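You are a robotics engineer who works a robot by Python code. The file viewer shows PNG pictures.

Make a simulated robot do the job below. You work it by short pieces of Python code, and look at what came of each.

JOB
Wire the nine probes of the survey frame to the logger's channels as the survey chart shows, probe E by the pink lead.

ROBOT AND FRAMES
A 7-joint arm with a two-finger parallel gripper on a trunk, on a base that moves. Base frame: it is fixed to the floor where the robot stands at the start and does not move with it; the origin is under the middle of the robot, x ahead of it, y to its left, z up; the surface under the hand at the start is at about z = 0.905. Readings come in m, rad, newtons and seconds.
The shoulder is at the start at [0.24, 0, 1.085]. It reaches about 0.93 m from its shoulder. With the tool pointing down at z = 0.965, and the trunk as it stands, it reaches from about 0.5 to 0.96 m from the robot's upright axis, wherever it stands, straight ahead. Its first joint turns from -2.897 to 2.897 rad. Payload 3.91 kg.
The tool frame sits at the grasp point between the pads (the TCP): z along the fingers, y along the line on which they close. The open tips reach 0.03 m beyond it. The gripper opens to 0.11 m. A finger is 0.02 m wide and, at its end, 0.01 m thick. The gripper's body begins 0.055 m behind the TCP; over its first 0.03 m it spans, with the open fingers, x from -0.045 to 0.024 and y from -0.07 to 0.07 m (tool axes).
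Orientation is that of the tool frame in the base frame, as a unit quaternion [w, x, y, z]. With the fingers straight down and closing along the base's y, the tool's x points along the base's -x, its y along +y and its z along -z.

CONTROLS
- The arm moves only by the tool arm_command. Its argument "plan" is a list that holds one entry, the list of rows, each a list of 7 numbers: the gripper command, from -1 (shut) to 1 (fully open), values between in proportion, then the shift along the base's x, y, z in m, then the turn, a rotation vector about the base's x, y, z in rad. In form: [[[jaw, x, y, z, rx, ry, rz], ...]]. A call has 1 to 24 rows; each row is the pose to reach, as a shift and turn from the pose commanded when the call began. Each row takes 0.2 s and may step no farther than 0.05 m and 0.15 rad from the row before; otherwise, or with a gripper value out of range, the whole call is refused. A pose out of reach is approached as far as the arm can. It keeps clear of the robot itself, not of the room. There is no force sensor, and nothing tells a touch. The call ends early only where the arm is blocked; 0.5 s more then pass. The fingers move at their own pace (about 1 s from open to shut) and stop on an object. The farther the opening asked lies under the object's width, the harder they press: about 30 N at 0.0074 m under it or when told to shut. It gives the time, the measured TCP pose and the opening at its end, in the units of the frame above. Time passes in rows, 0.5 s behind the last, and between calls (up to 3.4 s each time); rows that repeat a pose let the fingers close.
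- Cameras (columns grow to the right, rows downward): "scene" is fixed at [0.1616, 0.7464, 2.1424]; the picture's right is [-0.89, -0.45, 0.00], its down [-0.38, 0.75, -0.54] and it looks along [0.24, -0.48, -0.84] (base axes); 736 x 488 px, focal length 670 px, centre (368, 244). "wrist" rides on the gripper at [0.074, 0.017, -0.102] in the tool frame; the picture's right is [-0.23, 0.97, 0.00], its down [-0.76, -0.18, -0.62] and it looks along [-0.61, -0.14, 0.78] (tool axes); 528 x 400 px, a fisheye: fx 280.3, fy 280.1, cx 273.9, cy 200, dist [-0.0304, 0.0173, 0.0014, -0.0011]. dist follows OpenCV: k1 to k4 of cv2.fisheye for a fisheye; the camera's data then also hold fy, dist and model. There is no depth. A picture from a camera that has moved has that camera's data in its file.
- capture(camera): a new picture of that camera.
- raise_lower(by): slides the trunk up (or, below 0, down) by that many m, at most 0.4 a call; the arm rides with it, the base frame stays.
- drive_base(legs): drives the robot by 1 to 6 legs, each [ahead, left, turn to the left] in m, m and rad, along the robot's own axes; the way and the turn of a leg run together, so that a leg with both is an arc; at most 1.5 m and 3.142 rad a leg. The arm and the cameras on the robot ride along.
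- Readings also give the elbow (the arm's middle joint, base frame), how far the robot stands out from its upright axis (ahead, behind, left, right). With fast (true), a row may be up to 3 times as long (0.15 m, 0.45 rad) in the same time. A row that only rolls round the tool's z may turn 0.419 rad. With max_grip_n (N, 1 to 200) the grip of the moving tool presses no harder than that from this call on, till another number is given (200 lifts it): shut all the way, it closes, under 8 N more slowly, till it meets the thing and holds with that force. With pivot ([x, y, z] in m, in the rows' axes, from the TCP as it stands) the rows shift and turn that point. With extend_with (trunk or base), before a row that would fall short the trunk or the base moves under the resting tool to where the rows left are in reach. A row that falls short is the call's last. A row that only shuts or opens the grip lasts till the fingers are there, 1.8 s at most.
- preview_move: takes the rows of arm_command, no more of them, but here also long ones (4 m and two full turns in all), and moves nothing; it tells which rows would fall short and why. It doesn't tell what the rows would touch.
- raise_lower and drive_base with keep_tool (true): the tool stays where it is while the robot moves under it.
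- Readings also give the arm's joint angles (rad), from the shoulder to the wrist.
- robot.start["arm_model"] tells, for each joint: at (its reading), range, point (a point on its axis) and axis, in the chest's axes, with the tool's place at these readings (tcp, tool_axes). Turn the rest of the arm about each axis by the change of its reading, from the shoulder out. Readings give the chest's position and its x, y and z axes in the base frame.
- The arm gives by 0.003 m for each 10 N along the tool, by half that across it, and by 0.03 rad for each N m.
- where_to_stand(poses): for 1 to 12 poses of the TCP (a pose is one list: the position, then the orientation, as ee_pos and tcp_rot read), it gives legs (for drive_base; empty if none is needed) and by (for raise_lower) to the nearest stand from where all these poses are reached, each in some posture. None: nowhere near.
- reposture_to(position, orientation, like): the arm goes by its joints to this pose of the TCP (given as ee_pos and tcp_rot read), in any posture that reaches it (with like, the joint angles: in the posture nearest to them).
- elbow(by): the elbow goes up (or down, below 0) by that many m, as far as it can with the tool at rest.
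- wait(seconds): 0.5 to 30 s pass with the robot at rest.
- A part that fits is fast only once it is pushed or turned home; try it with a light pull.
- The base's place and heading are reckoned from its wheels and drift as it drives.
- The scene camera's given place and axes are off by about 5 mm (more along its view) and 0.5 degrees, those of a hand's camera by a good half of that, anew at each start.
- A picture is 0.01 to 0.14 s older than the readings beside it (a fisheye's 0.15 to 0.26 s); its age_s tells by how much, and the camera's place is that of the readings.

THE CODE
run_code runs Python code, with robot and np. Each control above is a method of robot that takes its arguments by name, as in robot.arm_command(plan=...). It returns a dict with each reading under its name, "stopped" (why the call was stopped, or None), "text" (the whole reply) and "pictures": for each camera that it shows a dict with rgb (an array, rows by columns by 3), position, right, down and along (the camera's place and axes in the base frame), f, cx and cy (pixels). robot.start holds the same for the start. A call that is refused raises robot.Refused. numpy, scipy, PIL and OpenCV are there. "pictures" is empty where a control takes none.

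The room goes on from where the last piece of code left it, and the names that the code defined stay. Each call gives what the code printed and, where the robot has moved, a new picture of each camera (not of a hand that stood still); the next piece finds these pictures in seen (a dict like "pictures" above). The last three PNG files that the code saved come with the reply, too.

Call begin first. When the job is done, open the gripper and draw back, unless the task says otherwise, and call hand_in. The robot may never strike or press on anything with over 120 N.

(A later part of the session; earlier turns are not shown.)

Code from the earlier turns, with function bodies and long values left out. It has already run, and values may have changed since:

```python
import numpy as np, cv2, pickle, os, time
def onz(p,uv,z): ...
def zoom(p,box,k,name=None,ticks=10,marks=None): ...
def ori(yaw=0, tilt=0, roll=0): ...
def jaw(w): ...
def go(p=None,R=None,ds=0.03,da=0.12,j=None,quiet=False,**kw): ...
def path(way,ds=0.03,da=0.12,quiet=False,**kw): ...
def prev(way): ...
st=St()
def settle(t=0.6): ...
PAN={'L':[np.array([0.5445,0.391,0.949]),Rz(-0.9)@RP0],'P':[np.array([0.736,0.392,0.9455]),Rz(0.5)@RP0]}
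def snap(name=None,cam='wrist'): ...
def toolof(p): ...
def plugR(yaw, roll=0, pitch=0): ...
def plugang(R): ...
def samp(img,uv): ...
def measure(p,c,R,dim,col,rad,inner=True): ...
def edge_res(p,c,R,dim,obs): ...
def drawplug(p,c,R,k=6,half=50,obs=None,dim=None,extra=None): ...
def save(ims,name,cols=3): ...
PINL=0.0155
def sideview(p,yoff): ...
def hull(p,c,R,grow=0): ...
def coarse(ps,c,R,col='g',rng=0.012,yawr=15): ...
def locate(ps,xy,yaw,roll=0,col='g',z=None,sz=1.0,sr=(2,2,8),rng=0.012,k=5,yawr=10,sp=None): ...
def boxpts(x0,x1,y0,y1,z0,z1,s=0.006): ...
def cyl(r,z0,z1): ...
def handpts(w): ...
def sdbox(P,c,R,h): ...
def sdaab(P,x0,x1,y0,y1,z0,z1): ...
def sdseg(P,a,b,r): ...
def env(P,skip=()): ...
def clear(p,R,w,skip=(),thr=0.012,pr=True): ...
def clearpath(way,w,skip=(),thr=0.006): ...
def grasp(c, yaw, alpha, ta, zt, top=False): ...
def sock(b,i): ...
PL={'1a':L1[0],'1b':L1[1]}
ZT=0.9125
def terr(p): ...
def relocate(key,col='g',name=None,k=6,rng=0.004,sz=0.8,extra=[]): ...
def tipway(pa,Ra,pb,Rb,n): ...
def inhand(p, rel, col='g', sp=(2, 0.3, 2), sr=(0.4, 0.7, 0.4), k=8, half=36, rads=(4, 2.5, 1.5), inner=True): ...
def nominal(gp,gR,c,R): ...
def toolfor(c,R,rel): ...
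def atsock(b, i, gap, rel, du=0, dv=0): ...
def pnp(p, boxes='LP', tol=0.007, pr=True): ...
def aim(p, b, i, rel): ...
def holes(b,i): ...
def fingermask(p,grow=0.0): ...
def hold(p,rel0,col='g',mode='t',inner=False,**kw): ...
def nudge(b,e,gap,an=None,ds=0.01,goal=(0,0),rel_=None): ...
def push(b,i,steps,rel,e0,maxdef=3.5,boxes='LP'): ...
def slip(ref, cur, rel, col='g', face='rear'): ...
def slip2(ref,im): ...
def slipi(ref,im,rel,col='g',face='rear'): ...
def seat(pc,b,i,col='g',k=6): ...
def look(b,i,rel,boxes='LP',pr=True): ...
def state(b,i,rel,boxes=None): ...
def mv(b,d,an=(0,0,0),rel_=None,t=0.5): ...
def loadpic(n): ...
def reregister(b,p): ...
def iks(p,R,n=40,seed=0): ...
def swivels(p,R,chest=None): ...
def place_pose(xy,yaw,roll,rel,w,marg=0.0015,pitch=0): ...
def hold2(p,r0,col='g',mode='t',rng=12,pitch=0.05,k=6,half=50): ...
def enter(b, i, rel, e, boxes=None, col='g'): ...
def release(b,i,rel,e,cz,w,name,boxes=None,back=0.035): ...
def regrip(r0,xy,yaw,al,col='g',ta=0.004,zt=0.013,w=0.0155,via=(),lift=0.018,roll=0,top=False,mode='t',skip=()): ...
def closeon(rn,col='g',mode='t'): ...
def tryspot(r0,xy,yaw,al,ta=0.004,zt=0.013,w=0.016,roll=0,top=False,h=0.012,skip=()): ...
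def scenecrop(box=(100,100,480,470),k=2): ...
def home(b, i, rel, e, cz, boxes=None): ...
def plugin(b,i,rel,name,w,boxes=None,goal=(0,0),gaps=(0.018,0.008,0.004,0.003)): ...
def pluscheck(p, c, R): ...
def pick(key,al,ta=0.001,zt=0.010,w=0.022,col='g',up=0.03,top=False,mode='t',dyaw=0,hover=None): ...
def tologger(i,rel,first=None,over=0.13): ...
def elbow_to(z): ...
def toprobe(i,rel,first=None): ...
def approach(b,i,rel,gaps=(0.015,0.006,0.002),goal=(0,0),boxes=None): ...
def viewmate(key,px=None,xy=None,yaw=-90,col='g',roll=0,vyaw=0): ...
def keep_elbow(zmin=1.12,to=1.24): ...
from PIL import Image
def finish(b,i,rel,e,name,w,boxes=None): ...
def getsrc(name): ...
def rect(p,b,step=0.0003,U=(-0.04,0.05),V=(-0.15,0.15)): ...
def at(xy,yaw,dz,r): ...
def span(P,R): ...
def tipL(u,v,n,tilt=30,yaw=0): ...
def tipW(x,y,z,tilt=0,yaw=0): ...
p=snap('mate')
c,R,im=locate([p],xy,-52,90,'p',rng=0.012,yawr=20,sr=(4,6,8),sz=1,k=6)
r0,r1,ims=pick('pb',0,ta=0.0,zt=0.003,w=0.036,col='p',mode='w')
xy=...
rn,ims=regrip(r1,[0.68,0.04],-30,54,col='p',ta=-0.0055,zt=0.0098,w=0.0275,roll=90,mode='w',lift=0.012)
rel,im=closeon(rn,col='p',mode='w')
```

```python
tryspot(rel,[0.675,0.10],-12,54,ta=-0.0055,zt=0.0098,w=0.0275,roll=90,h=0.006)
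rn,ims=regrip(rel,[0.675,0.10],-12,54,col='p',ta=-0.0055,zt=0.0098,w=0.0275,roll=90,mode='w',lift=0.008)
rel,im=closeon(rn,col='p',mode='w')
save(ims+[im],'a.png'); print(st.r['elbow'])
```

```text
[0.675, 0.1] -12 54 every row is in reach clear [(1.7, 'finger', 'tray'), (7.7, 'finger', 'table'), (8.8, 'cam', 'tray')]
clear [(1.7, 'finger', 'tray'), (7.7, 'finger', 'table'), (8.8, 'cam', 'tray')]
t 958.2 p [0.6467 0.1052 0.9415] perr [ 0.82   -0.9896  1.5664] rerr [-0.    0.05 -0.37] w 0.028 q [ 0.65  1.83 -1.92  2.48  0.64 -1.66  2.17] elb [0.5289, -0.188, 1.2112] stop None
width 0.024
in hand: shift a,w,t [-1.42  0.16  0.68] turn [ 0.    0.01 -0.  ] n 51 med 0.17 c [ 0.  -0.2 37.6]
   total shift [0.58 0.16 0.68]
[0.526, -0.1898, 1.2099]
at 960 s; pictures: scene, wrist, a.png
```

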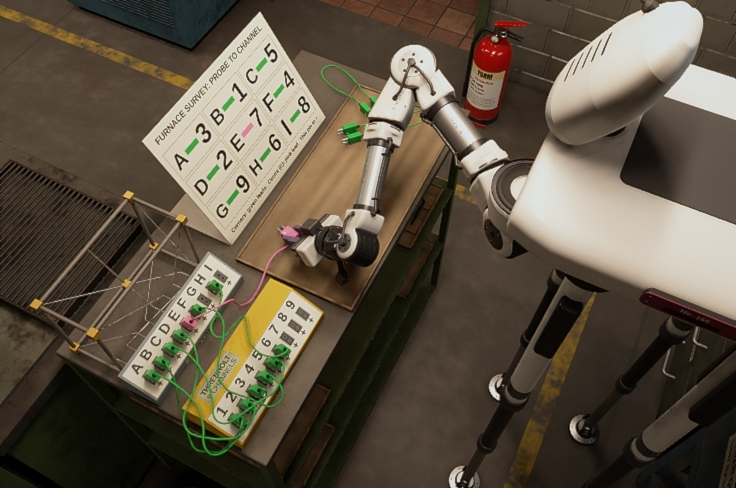

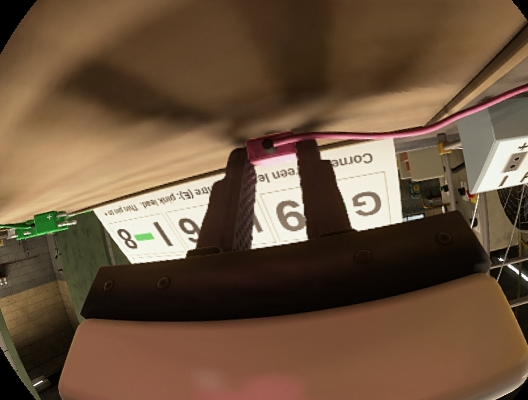

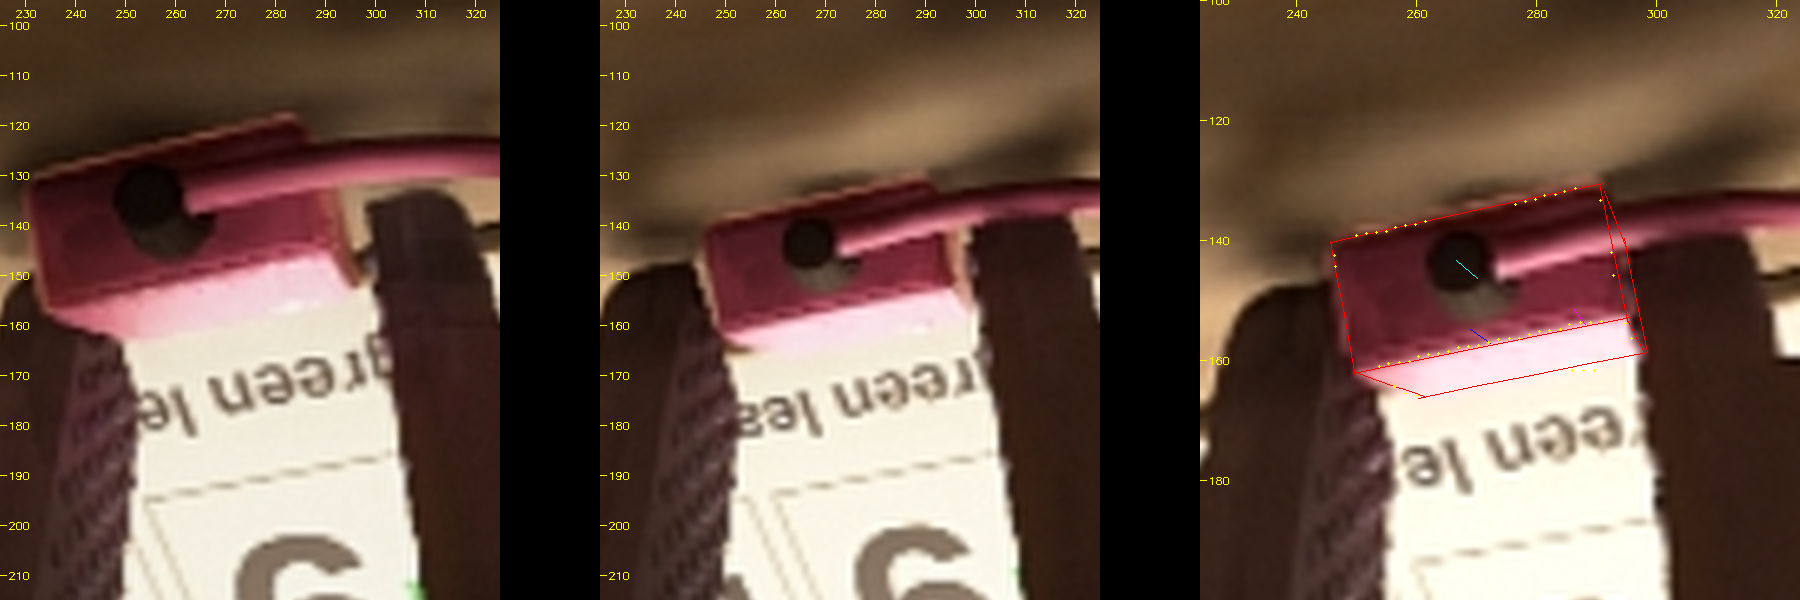

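```python
SH,RH=sock('P',4); endH=SH-RH[:,0]*0.042
pre=atsock('L',6,0.05,rel); print(pre[0],np.round(pre[1],2))
go(st.cp+[0,0.005,0.03],ds=0.012,quiet=True)
go([0.64,0.16,1.07],ori(-5,15),ds=0.02,quiet=True); keep_elbow(1.25,1.29)
way=[([0.59,0.34,1.11],ori(5,0)),([0.55,0.54,1.11],ori(15,0)),([0.52,0.48,1.10],ori(50,-5)),(pre[0]+[0,0.03,0.03],pre[1]),pre]
print([round(span(*w_),3) for w_ in way]); clearpath(way,0.024); clear(*atsock('L',6,-PINL,rel),0.031,thr=0.01)
print(prev(way+[atsock('L',6,-0.025,rel)]))
```

```text
[0.4877 0.3482 1.049 ] [[-0.3  -0.87  0.4 ]
 [-0.81  0.01 -0.59]
 [ 0.51 -0.5  -0.7 ]]
elbow [0.4957, -0.1881, 1.2821] None q [ 0.7   1.99 -1.41  2.09  1.76 -1.48  1.51]
[np.float64(0.179), np.float64(0.253), np.float64(0.237), np.float64(0.24), np.float64(0.237)]
path clear {}
clear [(3.3, 'finger', 'ch6')]
every row is in reach
at 964 s; pictures: scene, wrist
```

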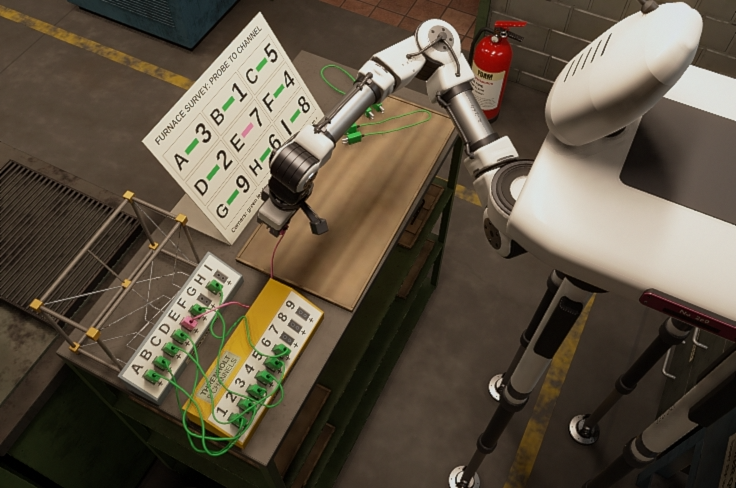

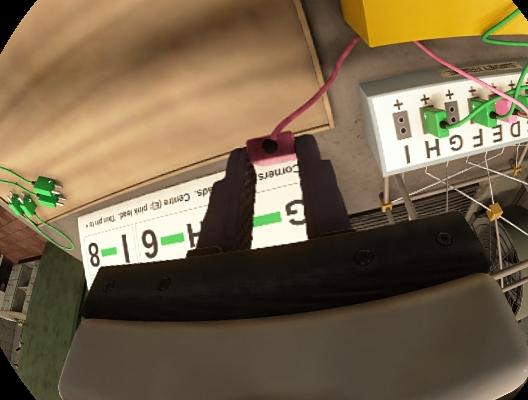

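```python
way[1]=([0.55,0.58,1.11],ori(15,0)); print(span(*way[1]),prev(way))
path(way,ds=0.02); settle(); pc,e,an=look('L',6,rel,'L')
s=robot.capture(camera='scene')['pictures']['scene']; Image.fromarray(zoom(s,(160,250,340,430),5)).save('a.png')
Image.fromarray(zoom(pc,(170,70,390,270),4)).save('b.png')
```

```text
0.278280158676801 every row is in reach
t 973.1 p [0.4886 0.3476 1.051 ] perr [ 0.8974 -0.6172  1.9939] rerr [ 0.   -0.23  0.01] w 0.024 q [-0.37  2.15 -1.91  1.79  1.94 -1.95  0.56] elb [0.5002, 0.1446, 1.3173] stop None
pnp n 5 med 0.16 max 0.29 corr [-1.16 -1.54 -0.65 -0.02  0.04  0.03] sd [0.52 0.46 0.64]
pins at u,v,n [ 1.71 -1.99 51.99] turn [-0.04 -0.22 -0.01]
at 974 s; pictures: scene, wrist, a.png, b.png
```

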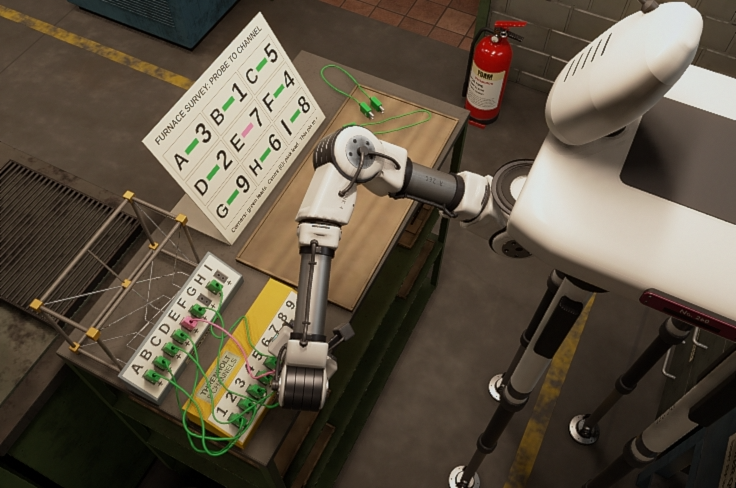

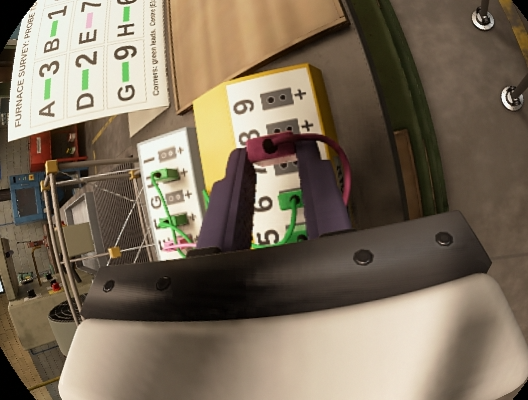

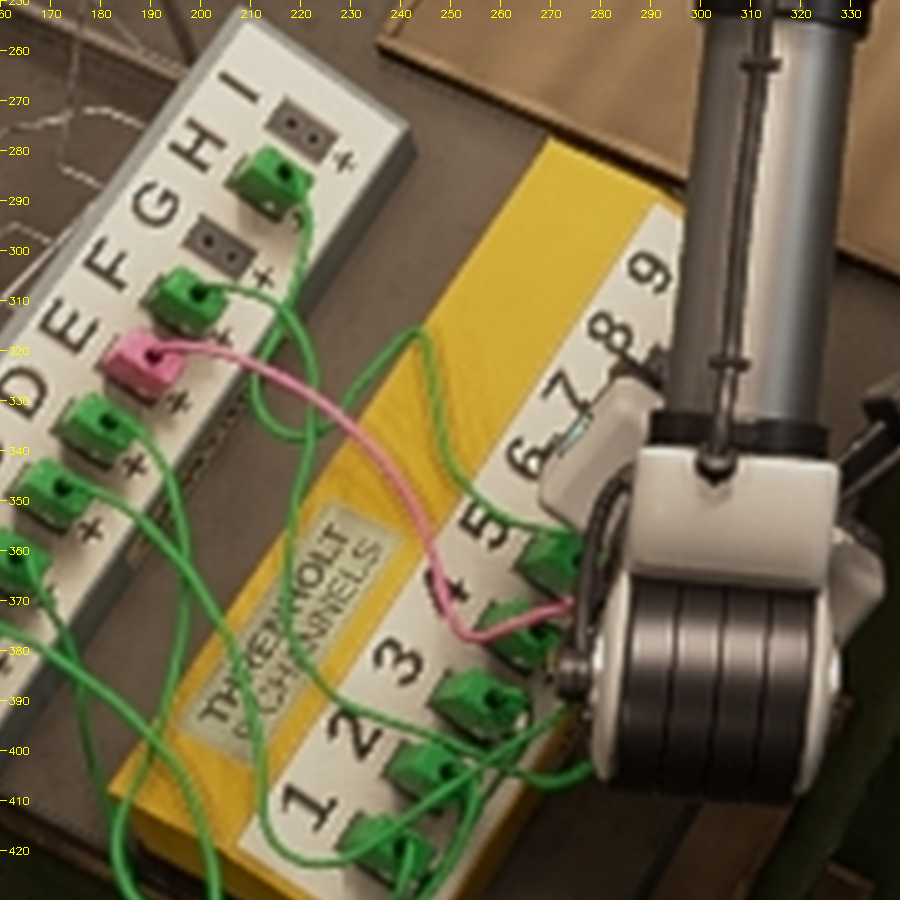

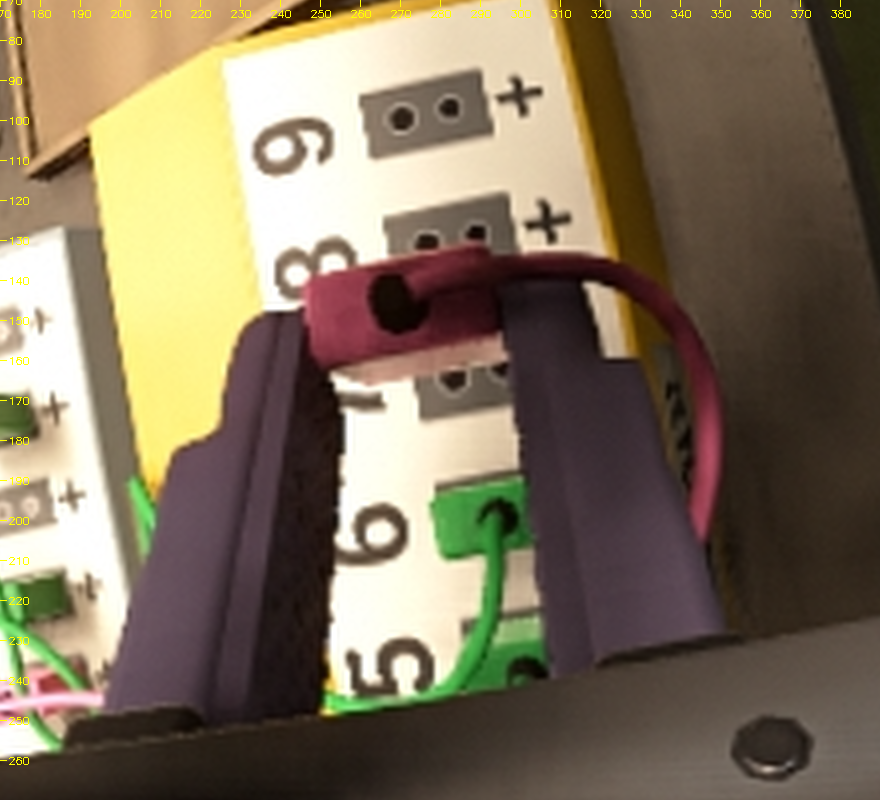

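```python
pc,e=approach('L',6,rel,gaps=(0.03,0.02,0.012,0.007,0.003),goal=(-0.1,-0.3),boxes='L')
tp,tR=toolof(pc); im=drawplug(pc,tp+tR@rel[0],tR@rel[1],6,60,extra=holes('L',6)); Image.fromarray(im).save('a.png')
```

```text
pins at u,v,n [ 1.69 -1.99 51.96] turn [-0.05 -0.22  0.  ]
pins at u,v,n [ 1.28 -0.1  28.45] turn [-0.01 -0.14 -0.18]
pins at u,v,n [ 0.16  0.23 20.68] turn [ 0.06 -0.2  -0.1 ]
pins at u,v,n [-0.74 -0.35 11.4 ] turn [-0.03 -0.14 -0.16]
pins at u,v,n [ 0.14 -0.2   7.27] turn [-0.04 -0.14 -0.11]
pnp n 6 med 0.17 max 0.25 corr [-0.43 -2.26  0.21 -0.12  0.06  0.13] sd [0.48 0.33 0.64]
pins at u,v,n [-0.19 -0.83  2.87] turn [-0.01 -0.16 -0.06]
at 980 s; pictures: scene, wrist, a.png
```

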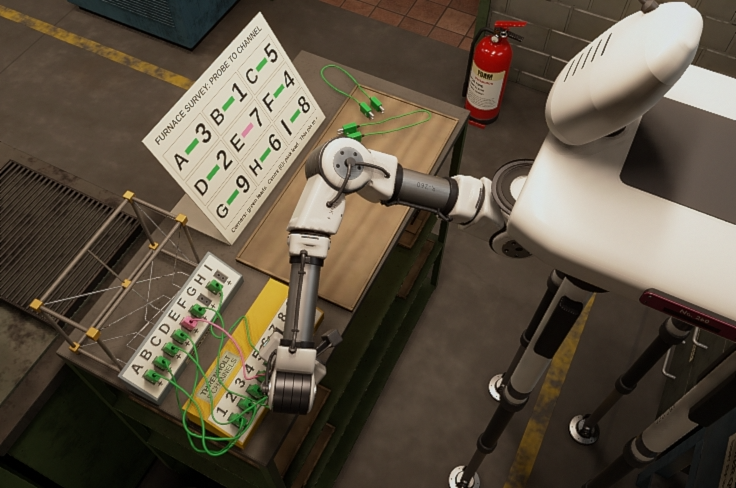

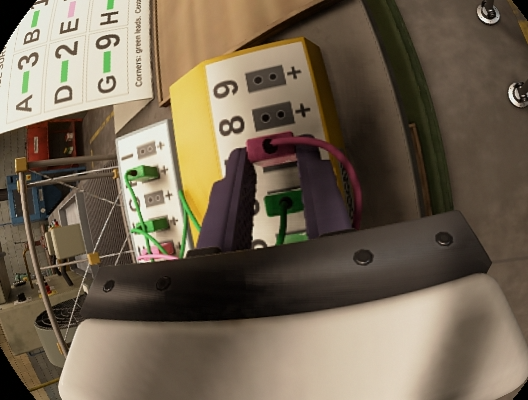

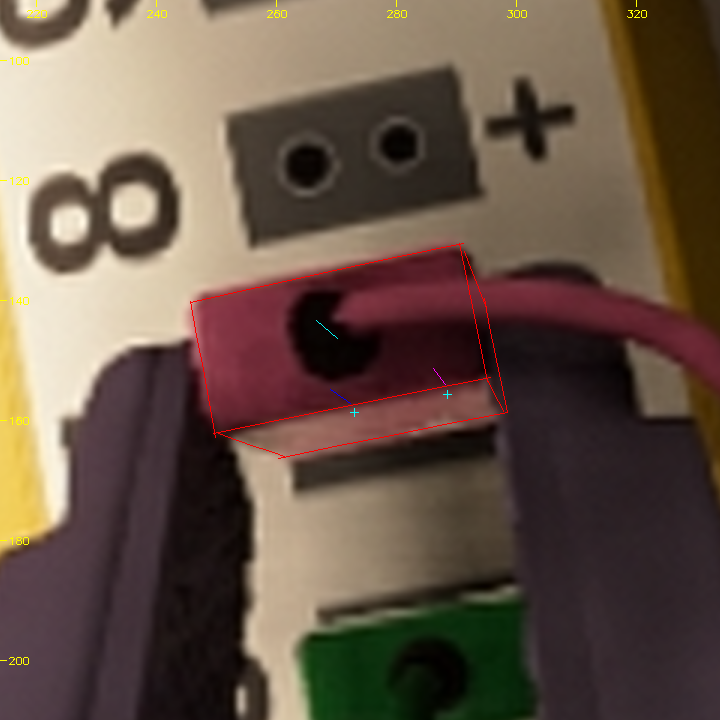

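```python
nudge('L',e,0.002,None,goal=(-0.15,-0.5),rel_=rel,ds=0.008); pc,e,an=look('L',6,rel,'L')
ok,ims=finish('L',6,rel,e,'ch7',0.031); print(ok); save(ims,'a.png')
```

```text
pnp n 6 med 0.14 max 0.2 corr [-1.26 -2.64 -1.06 -0.12  0.07  0.13] sd [0.47 0.32 0.63]
pins at u,v,n [ 0.08 -0.34  1.41] turn [-0.08 -0.16 -0.09]
cmd -1.1 at [-0.56 -0.41  0.16] turn [ 0.04 -0.06 -0.09] lag 1.22 w 0.024 meas n 1.8
cmd -3.5 at [-1.06 -0.1  -2.64] turn [ 0.03 -0.2  -0.06] lag 0.89 w 0.024 meas n -0.7
cmd -6.0 at [-0.79 -0.06 -3.15] turn [-0.25 -0.34  0.01] lag 2.85 w 0.024 meas n 1.6
BINDS EARLY
False
at 984 s; pictures: scene, wrist, a.png
```

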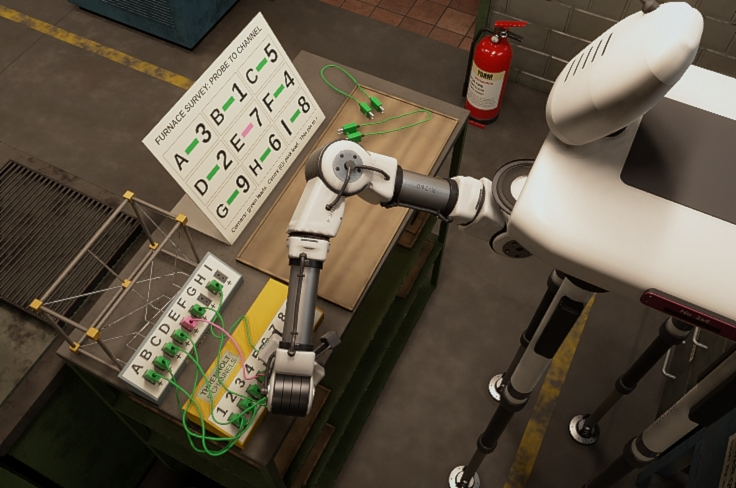

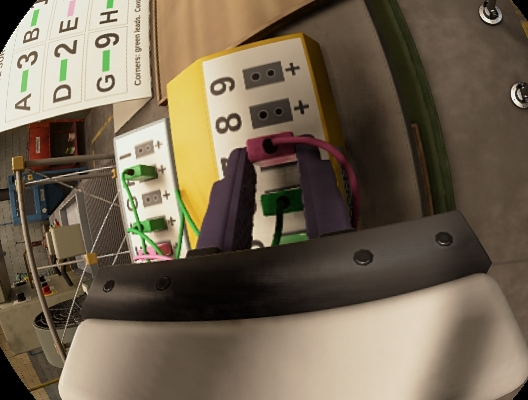

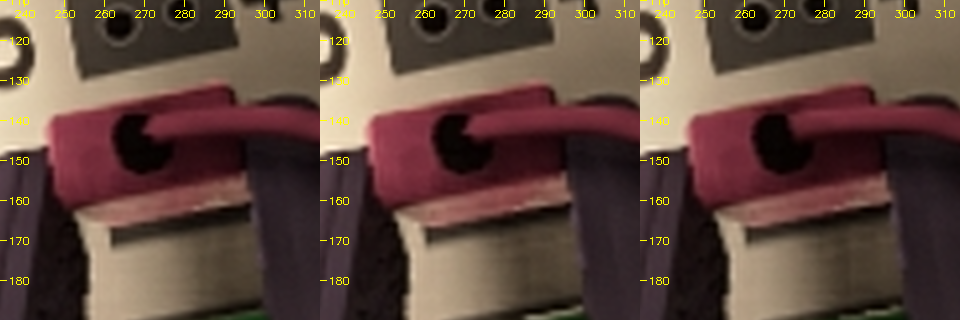

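```python
e,cz=plugin.state
go(st.cp+PAN['L'][1][:,0]*0.0006,ds=0.003,quiet=True); settle(0.5); pc,e,an=look('L',6,rel,'L')
e0=e.copy(); e0[2]=cz
e,pc,ims=push('L',6,[1.5],rel,e0,maxdef=99,boxes='L'); cz-=1.5
```

```text
pnp n 6 med 0.15 max 0.33 corr [-1.26 -1.15 -0.92 -0.04  0.06  0.04] sd [0.45 0.29 0.59]
pins at u,v,n [-0.14 -0.62 -5.1 ] turn [-0.32 -0.39  0.04]
cmd -7.5 at [-0.09 -0.62 -5.98] turn [-0.48 -0.16 -0.03] lag 1.52 w 0.024 meas n 1.8
at 986 s; pictures: scene, wrist
```

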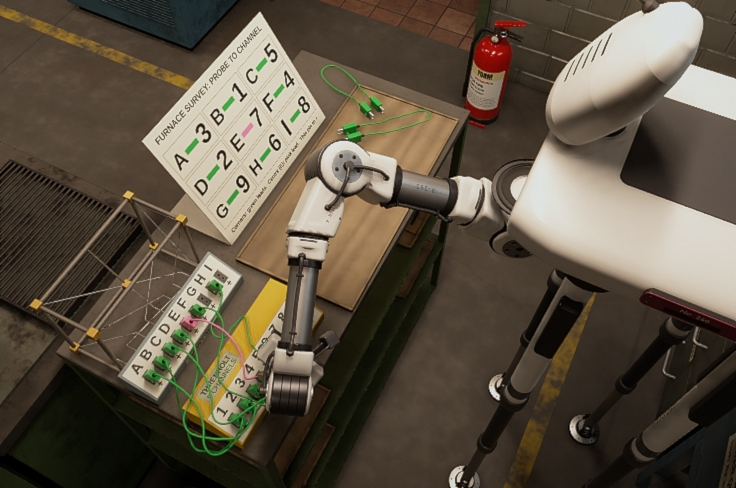

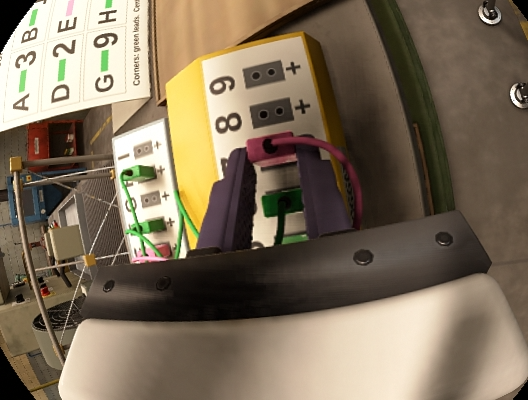

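```python
e,pc,cz=home('L',6,rel,e,cz,'L'); print(e,cz)
tp,tR=toolof(pc); im2=drawplug(pc,tp+tR@rel[0],tR@rel[1],6,60); Image.fromarray(im2).save('a.png')
```

```text
cmd -10.0 at [-0.07 -0.58 -8.84] turn [-0.2  -0.07 -0.03] lag 1.16 w 0.024 meas n 1.2
cmd -12.5 at [ -0.04  -0.63 -10.62] turn [-0.48 -0.17  0.02] lag 1.88 w 0.024 meas n 1.2
cmd -15.0 at [ -0.11  -0.59 -11.78] turn [-0.38 -0.21  0.09] lag 3.22 w 0.024 meas n 1.9
cmd -17.5 at [ -0.04  -0.57 -12.4 ] turn [-0.55 -0.18  0.12] lag 5.10 w 0.024 meas n 5.1
cmd -19.5 at [  0.21  -0.6  -14.94] turn [-0.29 -0.13  0.15] lag 4.56 w 0.024 meas n 3.8
cmd -22.0 at [  0.27  -0.61 -15.82] turn [-0.34 -0.2   0.17] lag 6.18 w 0.024 meas n 6.3
cmd -24.0 at [  0.29  -0.56 -16.52] turn [-0.26 -0.16  0.25] lag 7.48 w 0.024 meas n 6.7
[  0.2863  -0.5571 -16.5191] -24.0
at 993 s; pictures: scene, wrist, a.png
```

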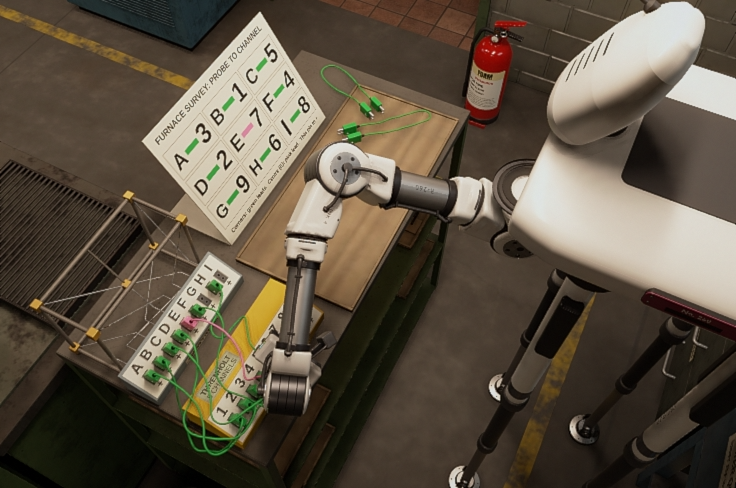

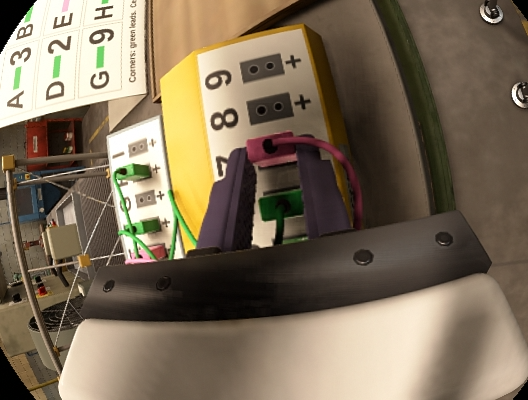

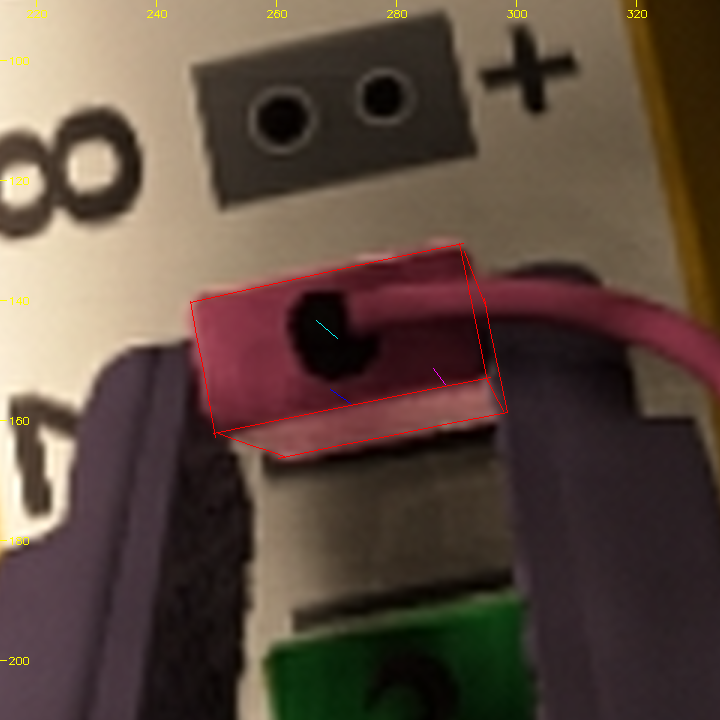

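```python
e0=e.copy(); e0[2]=cz
e,pc,ims=push('L',6,[1.3],rel,e0,maxdef=99,boxes='L'); cz-=1.3
pc=release('L',6,rel,e,cz,0.031,'ch7','L')
Image.fromarray(zoom(pc,(190,60,390,260),4)).save('a.png')
```

```text
cmd -25.3 at [  0.29  -0.57 -16.61] turn [-0.32 -0.2   0.26] lag 8.69 w 0.024 meas n 8.0
cmd -15.3 at [  0.28  -0.49 -16.52] turn [0.17 0.01 0.01] lag -1.22 w 0.024 meas n -1.8
cmd -16.6 at [  0.3   -0.49 -16.53] turn [0.13 0.06 0.02] lag 0.08 w 0.024 meas n -0.6
open 0.0308
pnp n 7 med 0.11 max 1.3 corr [-0.42 -0.53  0.73 -0.07  0.05  0.08] sd [0.61 0.46 0.77]
at 1001 s; pictures: scene, wrist, a.png
```

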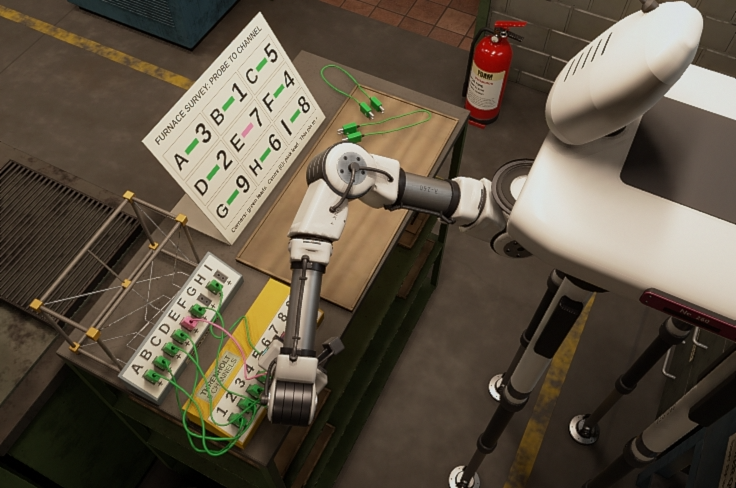

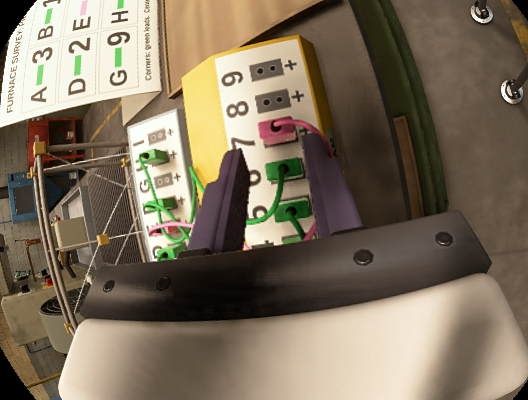

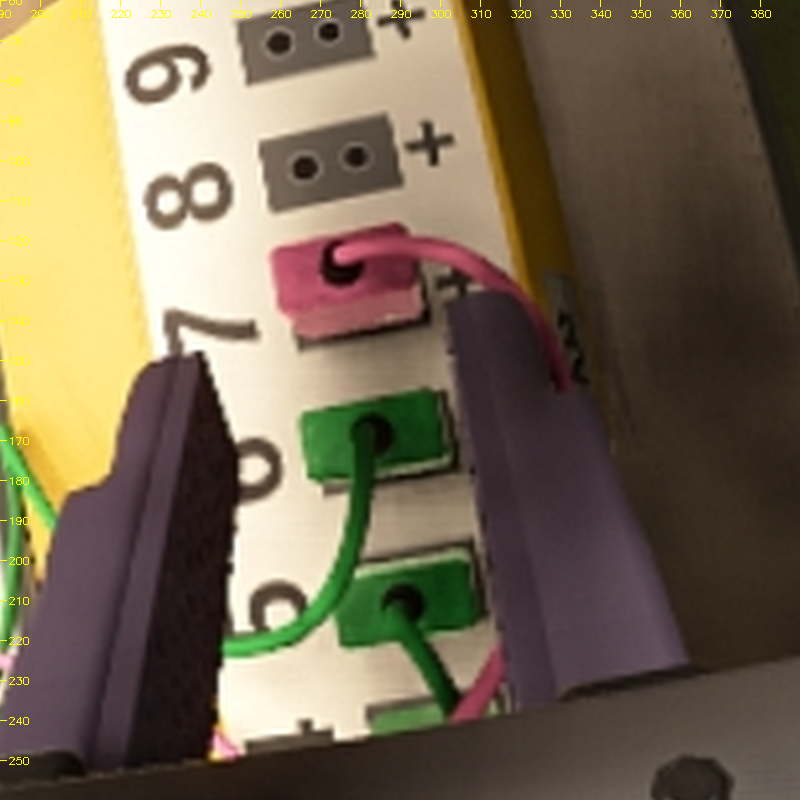

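```python
go(st.cp-st.cR[:,2]*0.03+[0,0,0.02],ds=0.012,quiet=True)
way=[([0.54,0.42,1.12],ori(10,0)),([0.58,0.25,1.12],ori(0,0)),([0.62,-0.02,1.09],ori(10,0)),([0.675,-0.245,1.02],ori(40,10))]
print(prev(way)); st.j=jaw(0.09); path(way,ds=0.03); settle(); p=snap('l8')
ims=[]
for k in ('8a','8b','9a','9b'):
    c,R=PL[k]; c2,R2,im=locate([p],c[:2],plugang(R)[0],0,'g',rng=0.008,yawr=8,sr=(4,6,8),sz=1,k=5); pluscheck(p,c2,R2); print(k,(c2-c).round(4)); ims+=im
save(ims,'a.png',cols=4)
```

```text
every row is in reach
t 1011.2 p [ 0.6786 -0.2456  1.0212] perr [ 3.6 -0.6  1.2] rerr [-0.17 -0.06 -0.34] w 0.0902 q [ 1.43  1.54 -1.33  1.78  1.64 -1.65 -0.34] elb [0.3115, -0.3487, 1.1371] stop None
plug [ 0.6735 -0.2055  0.9252] yaw,roll,pitch [48.8 -0.5 -0.3] n [69] med 0.16 sd [0.38 0.1  0.59 0.55 0.7  0.34]
plus: thin side 81 thick side 88 (view 0 deg) FLIPPED?
8a [-0.0007 -0.0013  0.0014]
plug [ 0.6972 -0.2269  0.9251] yaw,roll,pitch [47.8  0.  -0.5] n [90] med 0.1 sd [0.4  0.11 0.61 0.31 0.71 0.29]
plus: thin side 108 thick side 71 (view 8 deg) OK
8b [-0.0009 -0.001   0.0011]
plug [ 0.6911 -0.2997  0.9246] yaw,roll,pitch [153.    0.4   0.6] n [94] med 0.09 sd [0.32 0.12 0.6  0.27 0.67 0.28]
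plus: thin side 87 thick side 35 (view 10 deg) OK
9a [-0.001   0.0007  0.0012]
plug [ 0.6765 -0.3277  0.9246] yaw,roll,pitch [153.1   0.6  -0.2] n [75] med 0.13 sd [0.3  0.1  0.57 0.52 0.66 0.28]
plus: thin side 71 thick side 76 (view 1 deg) FLIPPED?
9b [-0.0012  0.0006  0.0009]
at 1012 s; pictures: scene, wrist, a.png
```

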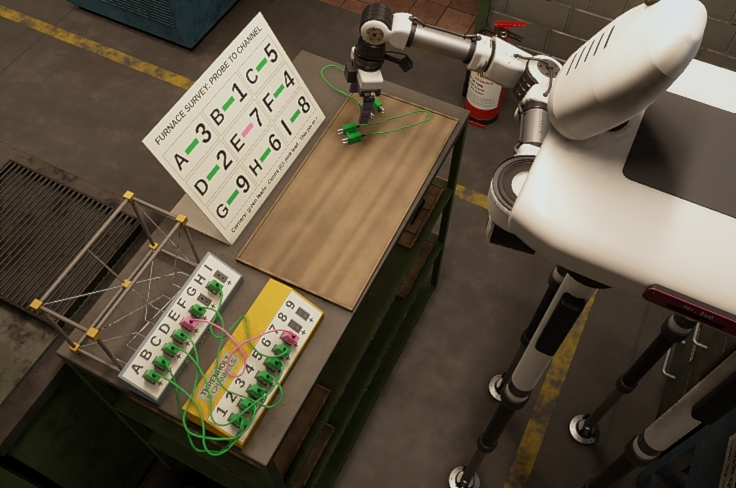

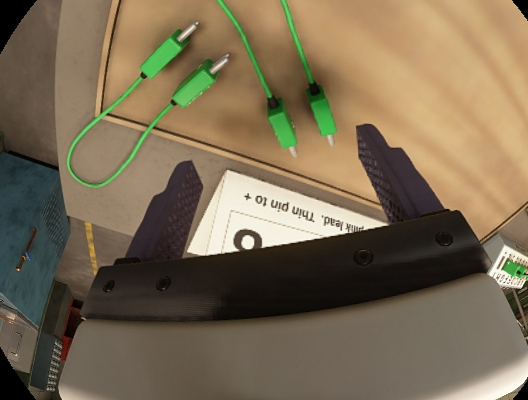

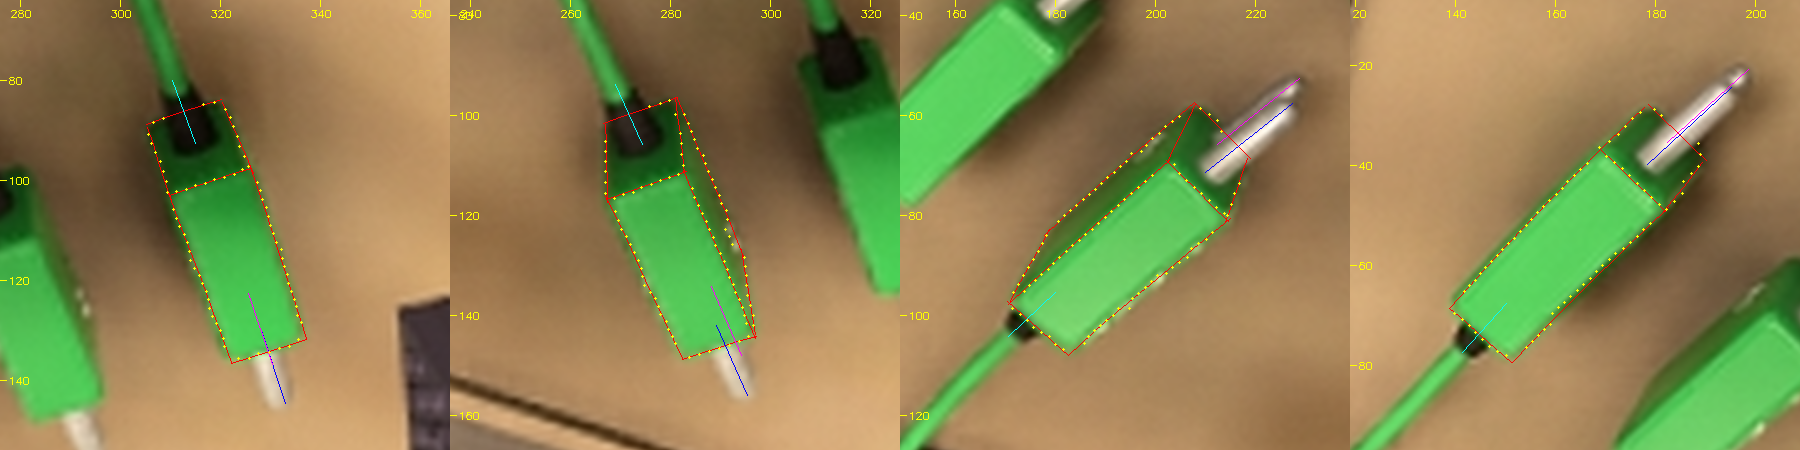

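```python
for k,xy,yw in (('8a',[0.6735,-0.2055],48.5),('8b',[0.6972,-0.2269],47.8),('9a',[0.6911,-0.2997],153),('9b',[0.6765,-0.3277],153)): PL[k]=(np.array(xy+[ZT+0.012]),plugR(yw,0))
keep_elbow(1.2,1.24)
c,R=PL['8a']; g=grasp(c,48.5,54,0.004,ZT+0.013); t=prev([(g[0]+[0,0,0.03],g[1]),g]); print(t); clear(*g,0.021,skip=['8a'],thr=0.02)
clearpath([(g[0]+[0,0,0.03],g[1])],0.05)
if 'every' in t:
    r0,rel,ims=pick('8a',54,ta=0.004,zt=0.013,w=0.021); save(ims,'a.png')
```

```text
elbow [0.2969, -0.3419, 1.2313] None q [ 1.47  1.83 -1.57  1.78  1.89 -1.36 -0.4 ]
every row is in reach
clear [(4.1, 'finger', '8b'), (4.9, 'finger', 'tray'), (10.9, 'finger', 'table'), (12.0, 'cam', 'tray'), (18.0, 'cam', 'table')]
path clear {}
plug [ 0.6746 -0.2055  0.9242] yaw,roll,pitch [45.6  0.  -1.2] n [107] med 0.13 sd [0.55 0.05 0.18 0.26 0.3  0.17]
clear [(4.2, 'finger', '8b'), (4.9, 'finger', 'tray')]
t 1017.0 p [ 0.661  -0.2186  0.9434] perr [1.8001 0.1323 0.2664] rerr [ 0.06  0.06 -0.39] w 0.0211 q [ 1.79  1.26 -1.56  1.92  1.94 -0.99 -0.85] elb [0.1835, -0.3414, 1.0314] stop None
width 0.0118
in hand: shift a,w,t [1.5  0.14 0.21] turn [-0.01  0.    0.01] n 45 med 0.34 c [ 3.9 -0.2 26.1]
   total shift [-1.5   0.14  0.21]
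at 1019 s; pictures: scene, wrist, a.png
```

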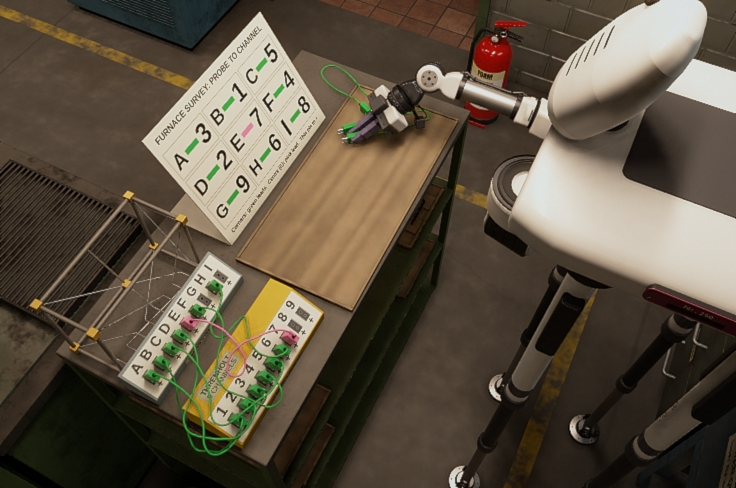

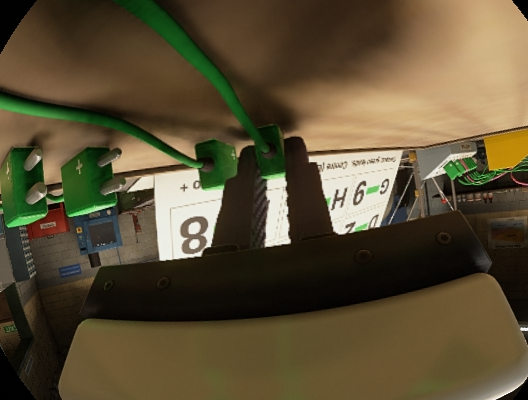

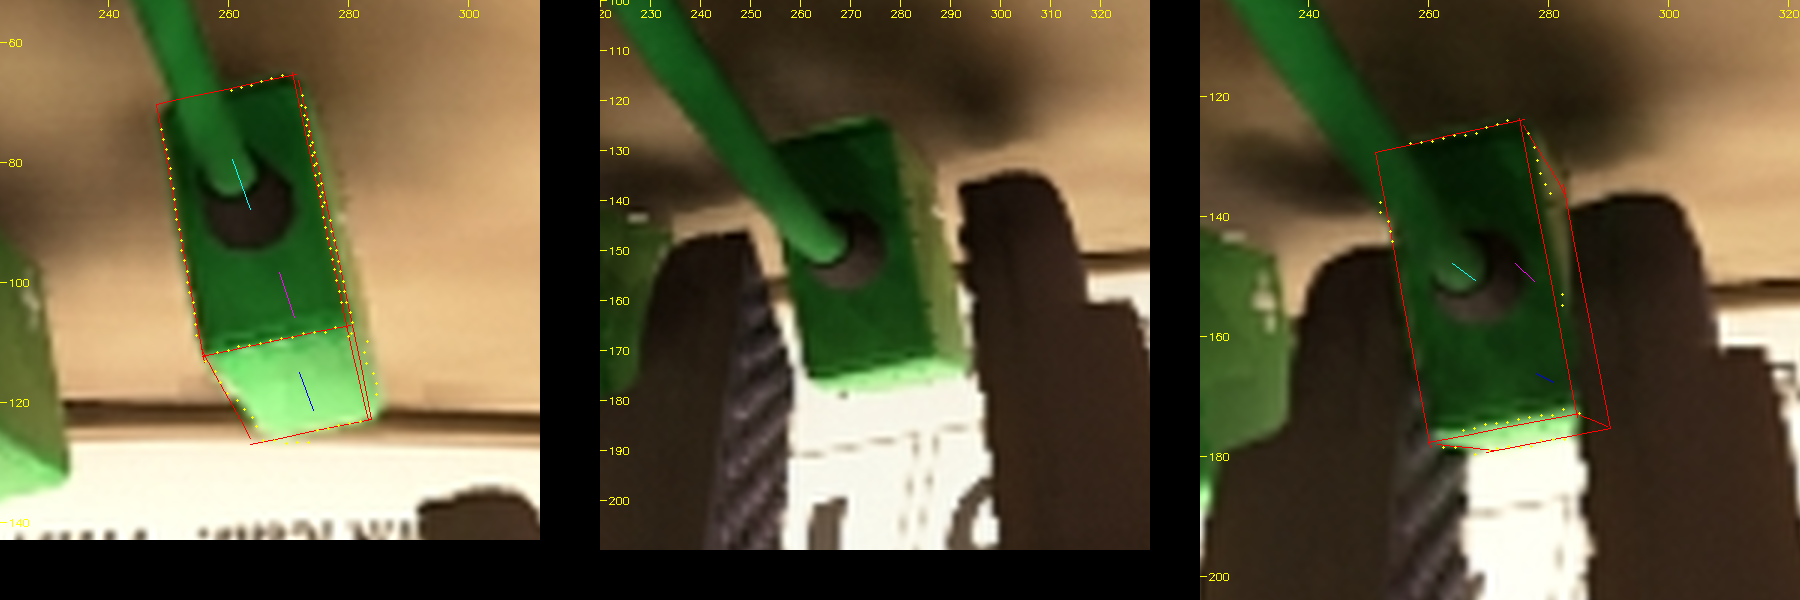

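```python
PL.pop('8a')
go(st.cp+[0.0,0.005,0.03],ds=0.012,quiet=True)
way=[([0.655,-0.15,1.01],ori(40,15))]; clearpath(way,0.012); path(way,ds=0.014,quiet=True); keep_elbow(1.2,1.25); PL.pop('8b')
way=[([0.655,0.0,1.02],ori(25,10))]; clearpath(way,0.012); path(way,ds=0.014,quiet=True); keep_elbow(1.2,1.25); settle()
rel2,im=hold2(snap(),rel,rng=3); Image.fromarray(im).save('b.png')
```

```text
path clear {}
path clear {}
in hand: shift a,w,t [ 1.   -0.31 -0.1 ] turn [ 0.    0.01 -0.01] n 47 med 0.27 c [ 4.2 -0.1 26.2]
   total shift [-0.   -0.31 -0.1 ]
at 1025 s; pictures: scene, wrist, b.png
```

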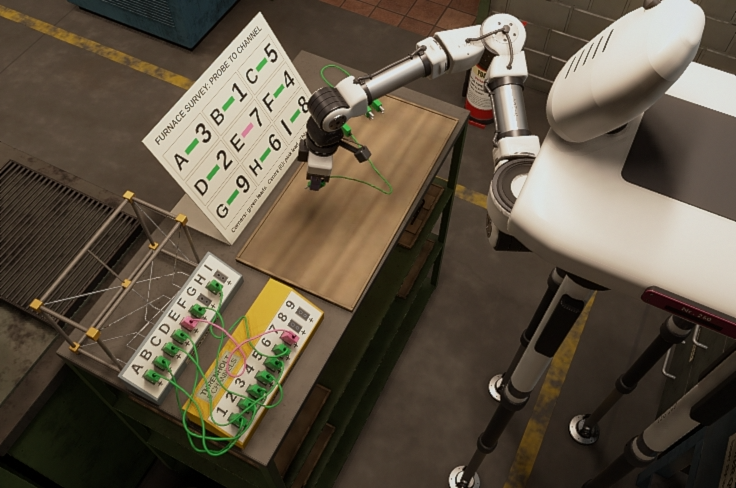

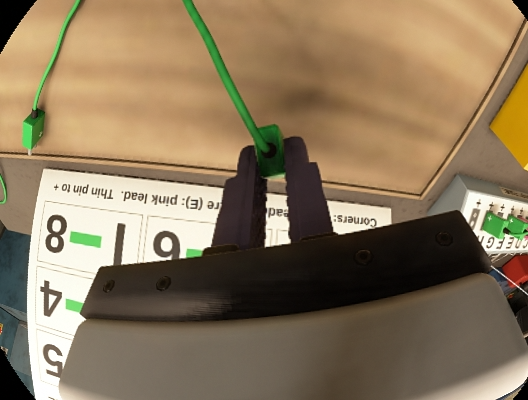

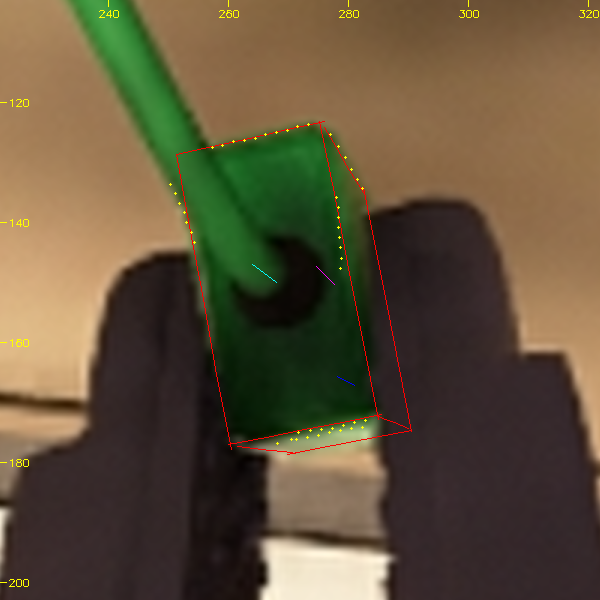

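```python
rel=rel2
pc,e,an=toprobe(8,rel,first=([0.665,0.12,1.05],ori(5,5)))
```

```text
path clear {}
clear [(3.6, 'finger', 'H'), (4.7, 'finger', 'probe'), (7.5, 'body', 'frame')]
t 1031.0 p [0.7023 0.2675 1.0443] perr [ 0.3025 -0.4045  0.3102] rerr [ 0.05 -0.14 -0.27] w 0.0118 q [ 0.27  1.83 -1.55  1.49  1.92 -1.65  1.23] elb [0.57, -0.0635, 1.2247] stop None
pnp n 7 med 0.16 max 0.43 corr [-0.38 -1.   -0.58 -0.02 -0.01 -0.01] sd [0.51 0.41 0.8 ]
pins at u,v,n [ 0.35 -1.86 45.96] turn [-0.22 -0.12 -0.18]
at 1032 s; pictures: scene, wrist
```

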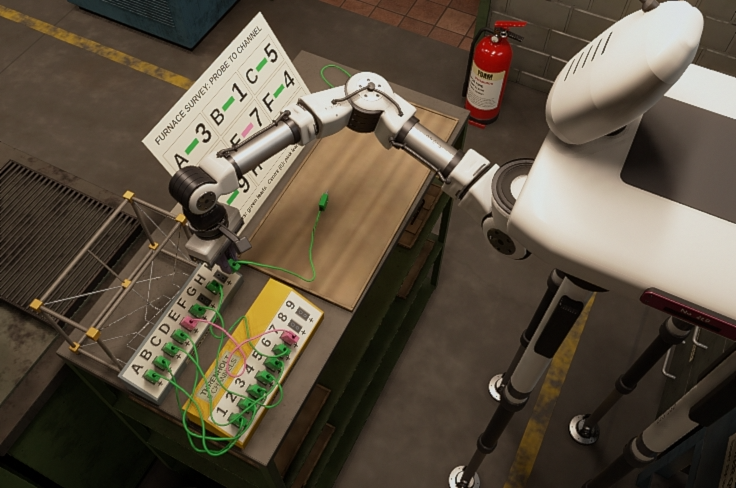

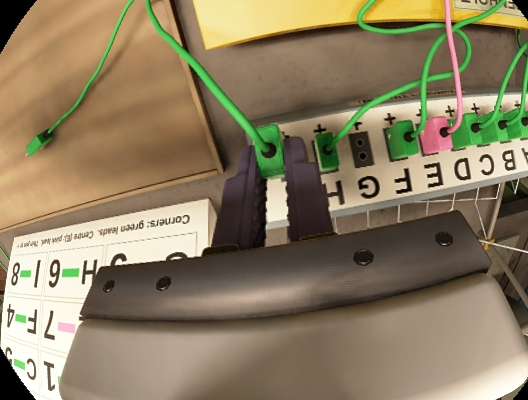

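```python
ok,ims=plugin('P',8,rel,'I',0.0155,gaps=(0.02,0.012,0.007,0.003)); print(ok); save(ims,'a.png')
```

```text
pins at u,v,n [ 0.36 -1.85 45.97] turn [-0.22 -0.12 -0.17]
pins at u,v,n [ 1.73  0.07 18.11] turn [-0.22 -0.2  -0.2 ]
pins at u,v,n [ 0.39  0.28 12.97] turn [-0.17 -0.09 -0.18]
pins at u,v,n [0.04 0.24 6.46] turn [-0.08 -0.15 -0.21]
pnp n 6 med 0.26 max 0.46 corr [-0.68 -0.46 -0.75  0.03 -0.03 -0.07] sd [0.39 0.32 0.66]
pins at u,v,n [-0.05  1.01  3.1 ] turn [-0.17 -0.19 -0.23]
cmd 0.1 at [-0.56  0.11  1.32] turn [-0.25 -0.06 -0.15] lag 1.25 w 0.0118 meas n 0.2
cmd -3.0 at [-0.3   0.36 -1.86] turn [-0.26 -0.11 -0.2 ] lag 1.10 w 0.0118 meas n 0.3
cmd -6.0 at [-0.41  0.06 -4.01] turn [-0.35 -0.02 -0.19] lag 1.99 w 0.0118 meas n 1.9
cmd -8.5 at [-0.27 -0.24 -4.89] turn [-0.29  0.19 -0.06] lag 3.61 w 0.0118 meas n 3.6
cmd -11.0 at [-0.42  0.01 -8.6 ] turn [-0.33  0.15 -0.15] lag 2.40 w 0.0118 meas n 2.1
cmd -13.5 at [-0.2  -0.35 -8.98] turn [-0.31  0.47 -0.  ] lag 4.52 w 0.0118 meas n 3.4
cmd -16.0 at [-0.23 -0.31 -9.91] turn [-0.07  0.59 -0.01] lag 6.09 w 0.0118 meas n 5.1
cmd -18.0 at [ -0.19  -0.43 -13.59] turn [-0.14  0.51  0.06] lag 4.41 w 0.0118 meas n 2.7
cmd -20.5 at [ -0.24  -0.45 -14.28] turn [-0.09  0.44  0.02] lag 6.22 w 0.0118 meas n 5.8
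cmd -22.5 at [ -0.23  -0.43 -14.31] turn [-0.17  0.52  0.08] lag 8.19 w 0.0118 meas n 7.7
cmd -13.0 at [ -0.16  -0.53 -14.07] turn [-0.27  0.07 -0.04] lag -1.06 w 0.0118 meas n -1.6
cmd -14.3 at [ -0.18  -0.42 -14.29] turn [-0.32  0.15  0.02] lag 0.02 w 0.0118 meas n -0.2
open 0.0158
pnp n 7 med 0.17 max 0.31 corr [ 0.52 -0.51  0.5  -0.01 -0.   -0.02] sd [0.44 0.3  0.71]
seat P 8 out by mm 3.31 n 67
True
at 1054 s; pictures: scene, wrist, a.png
```

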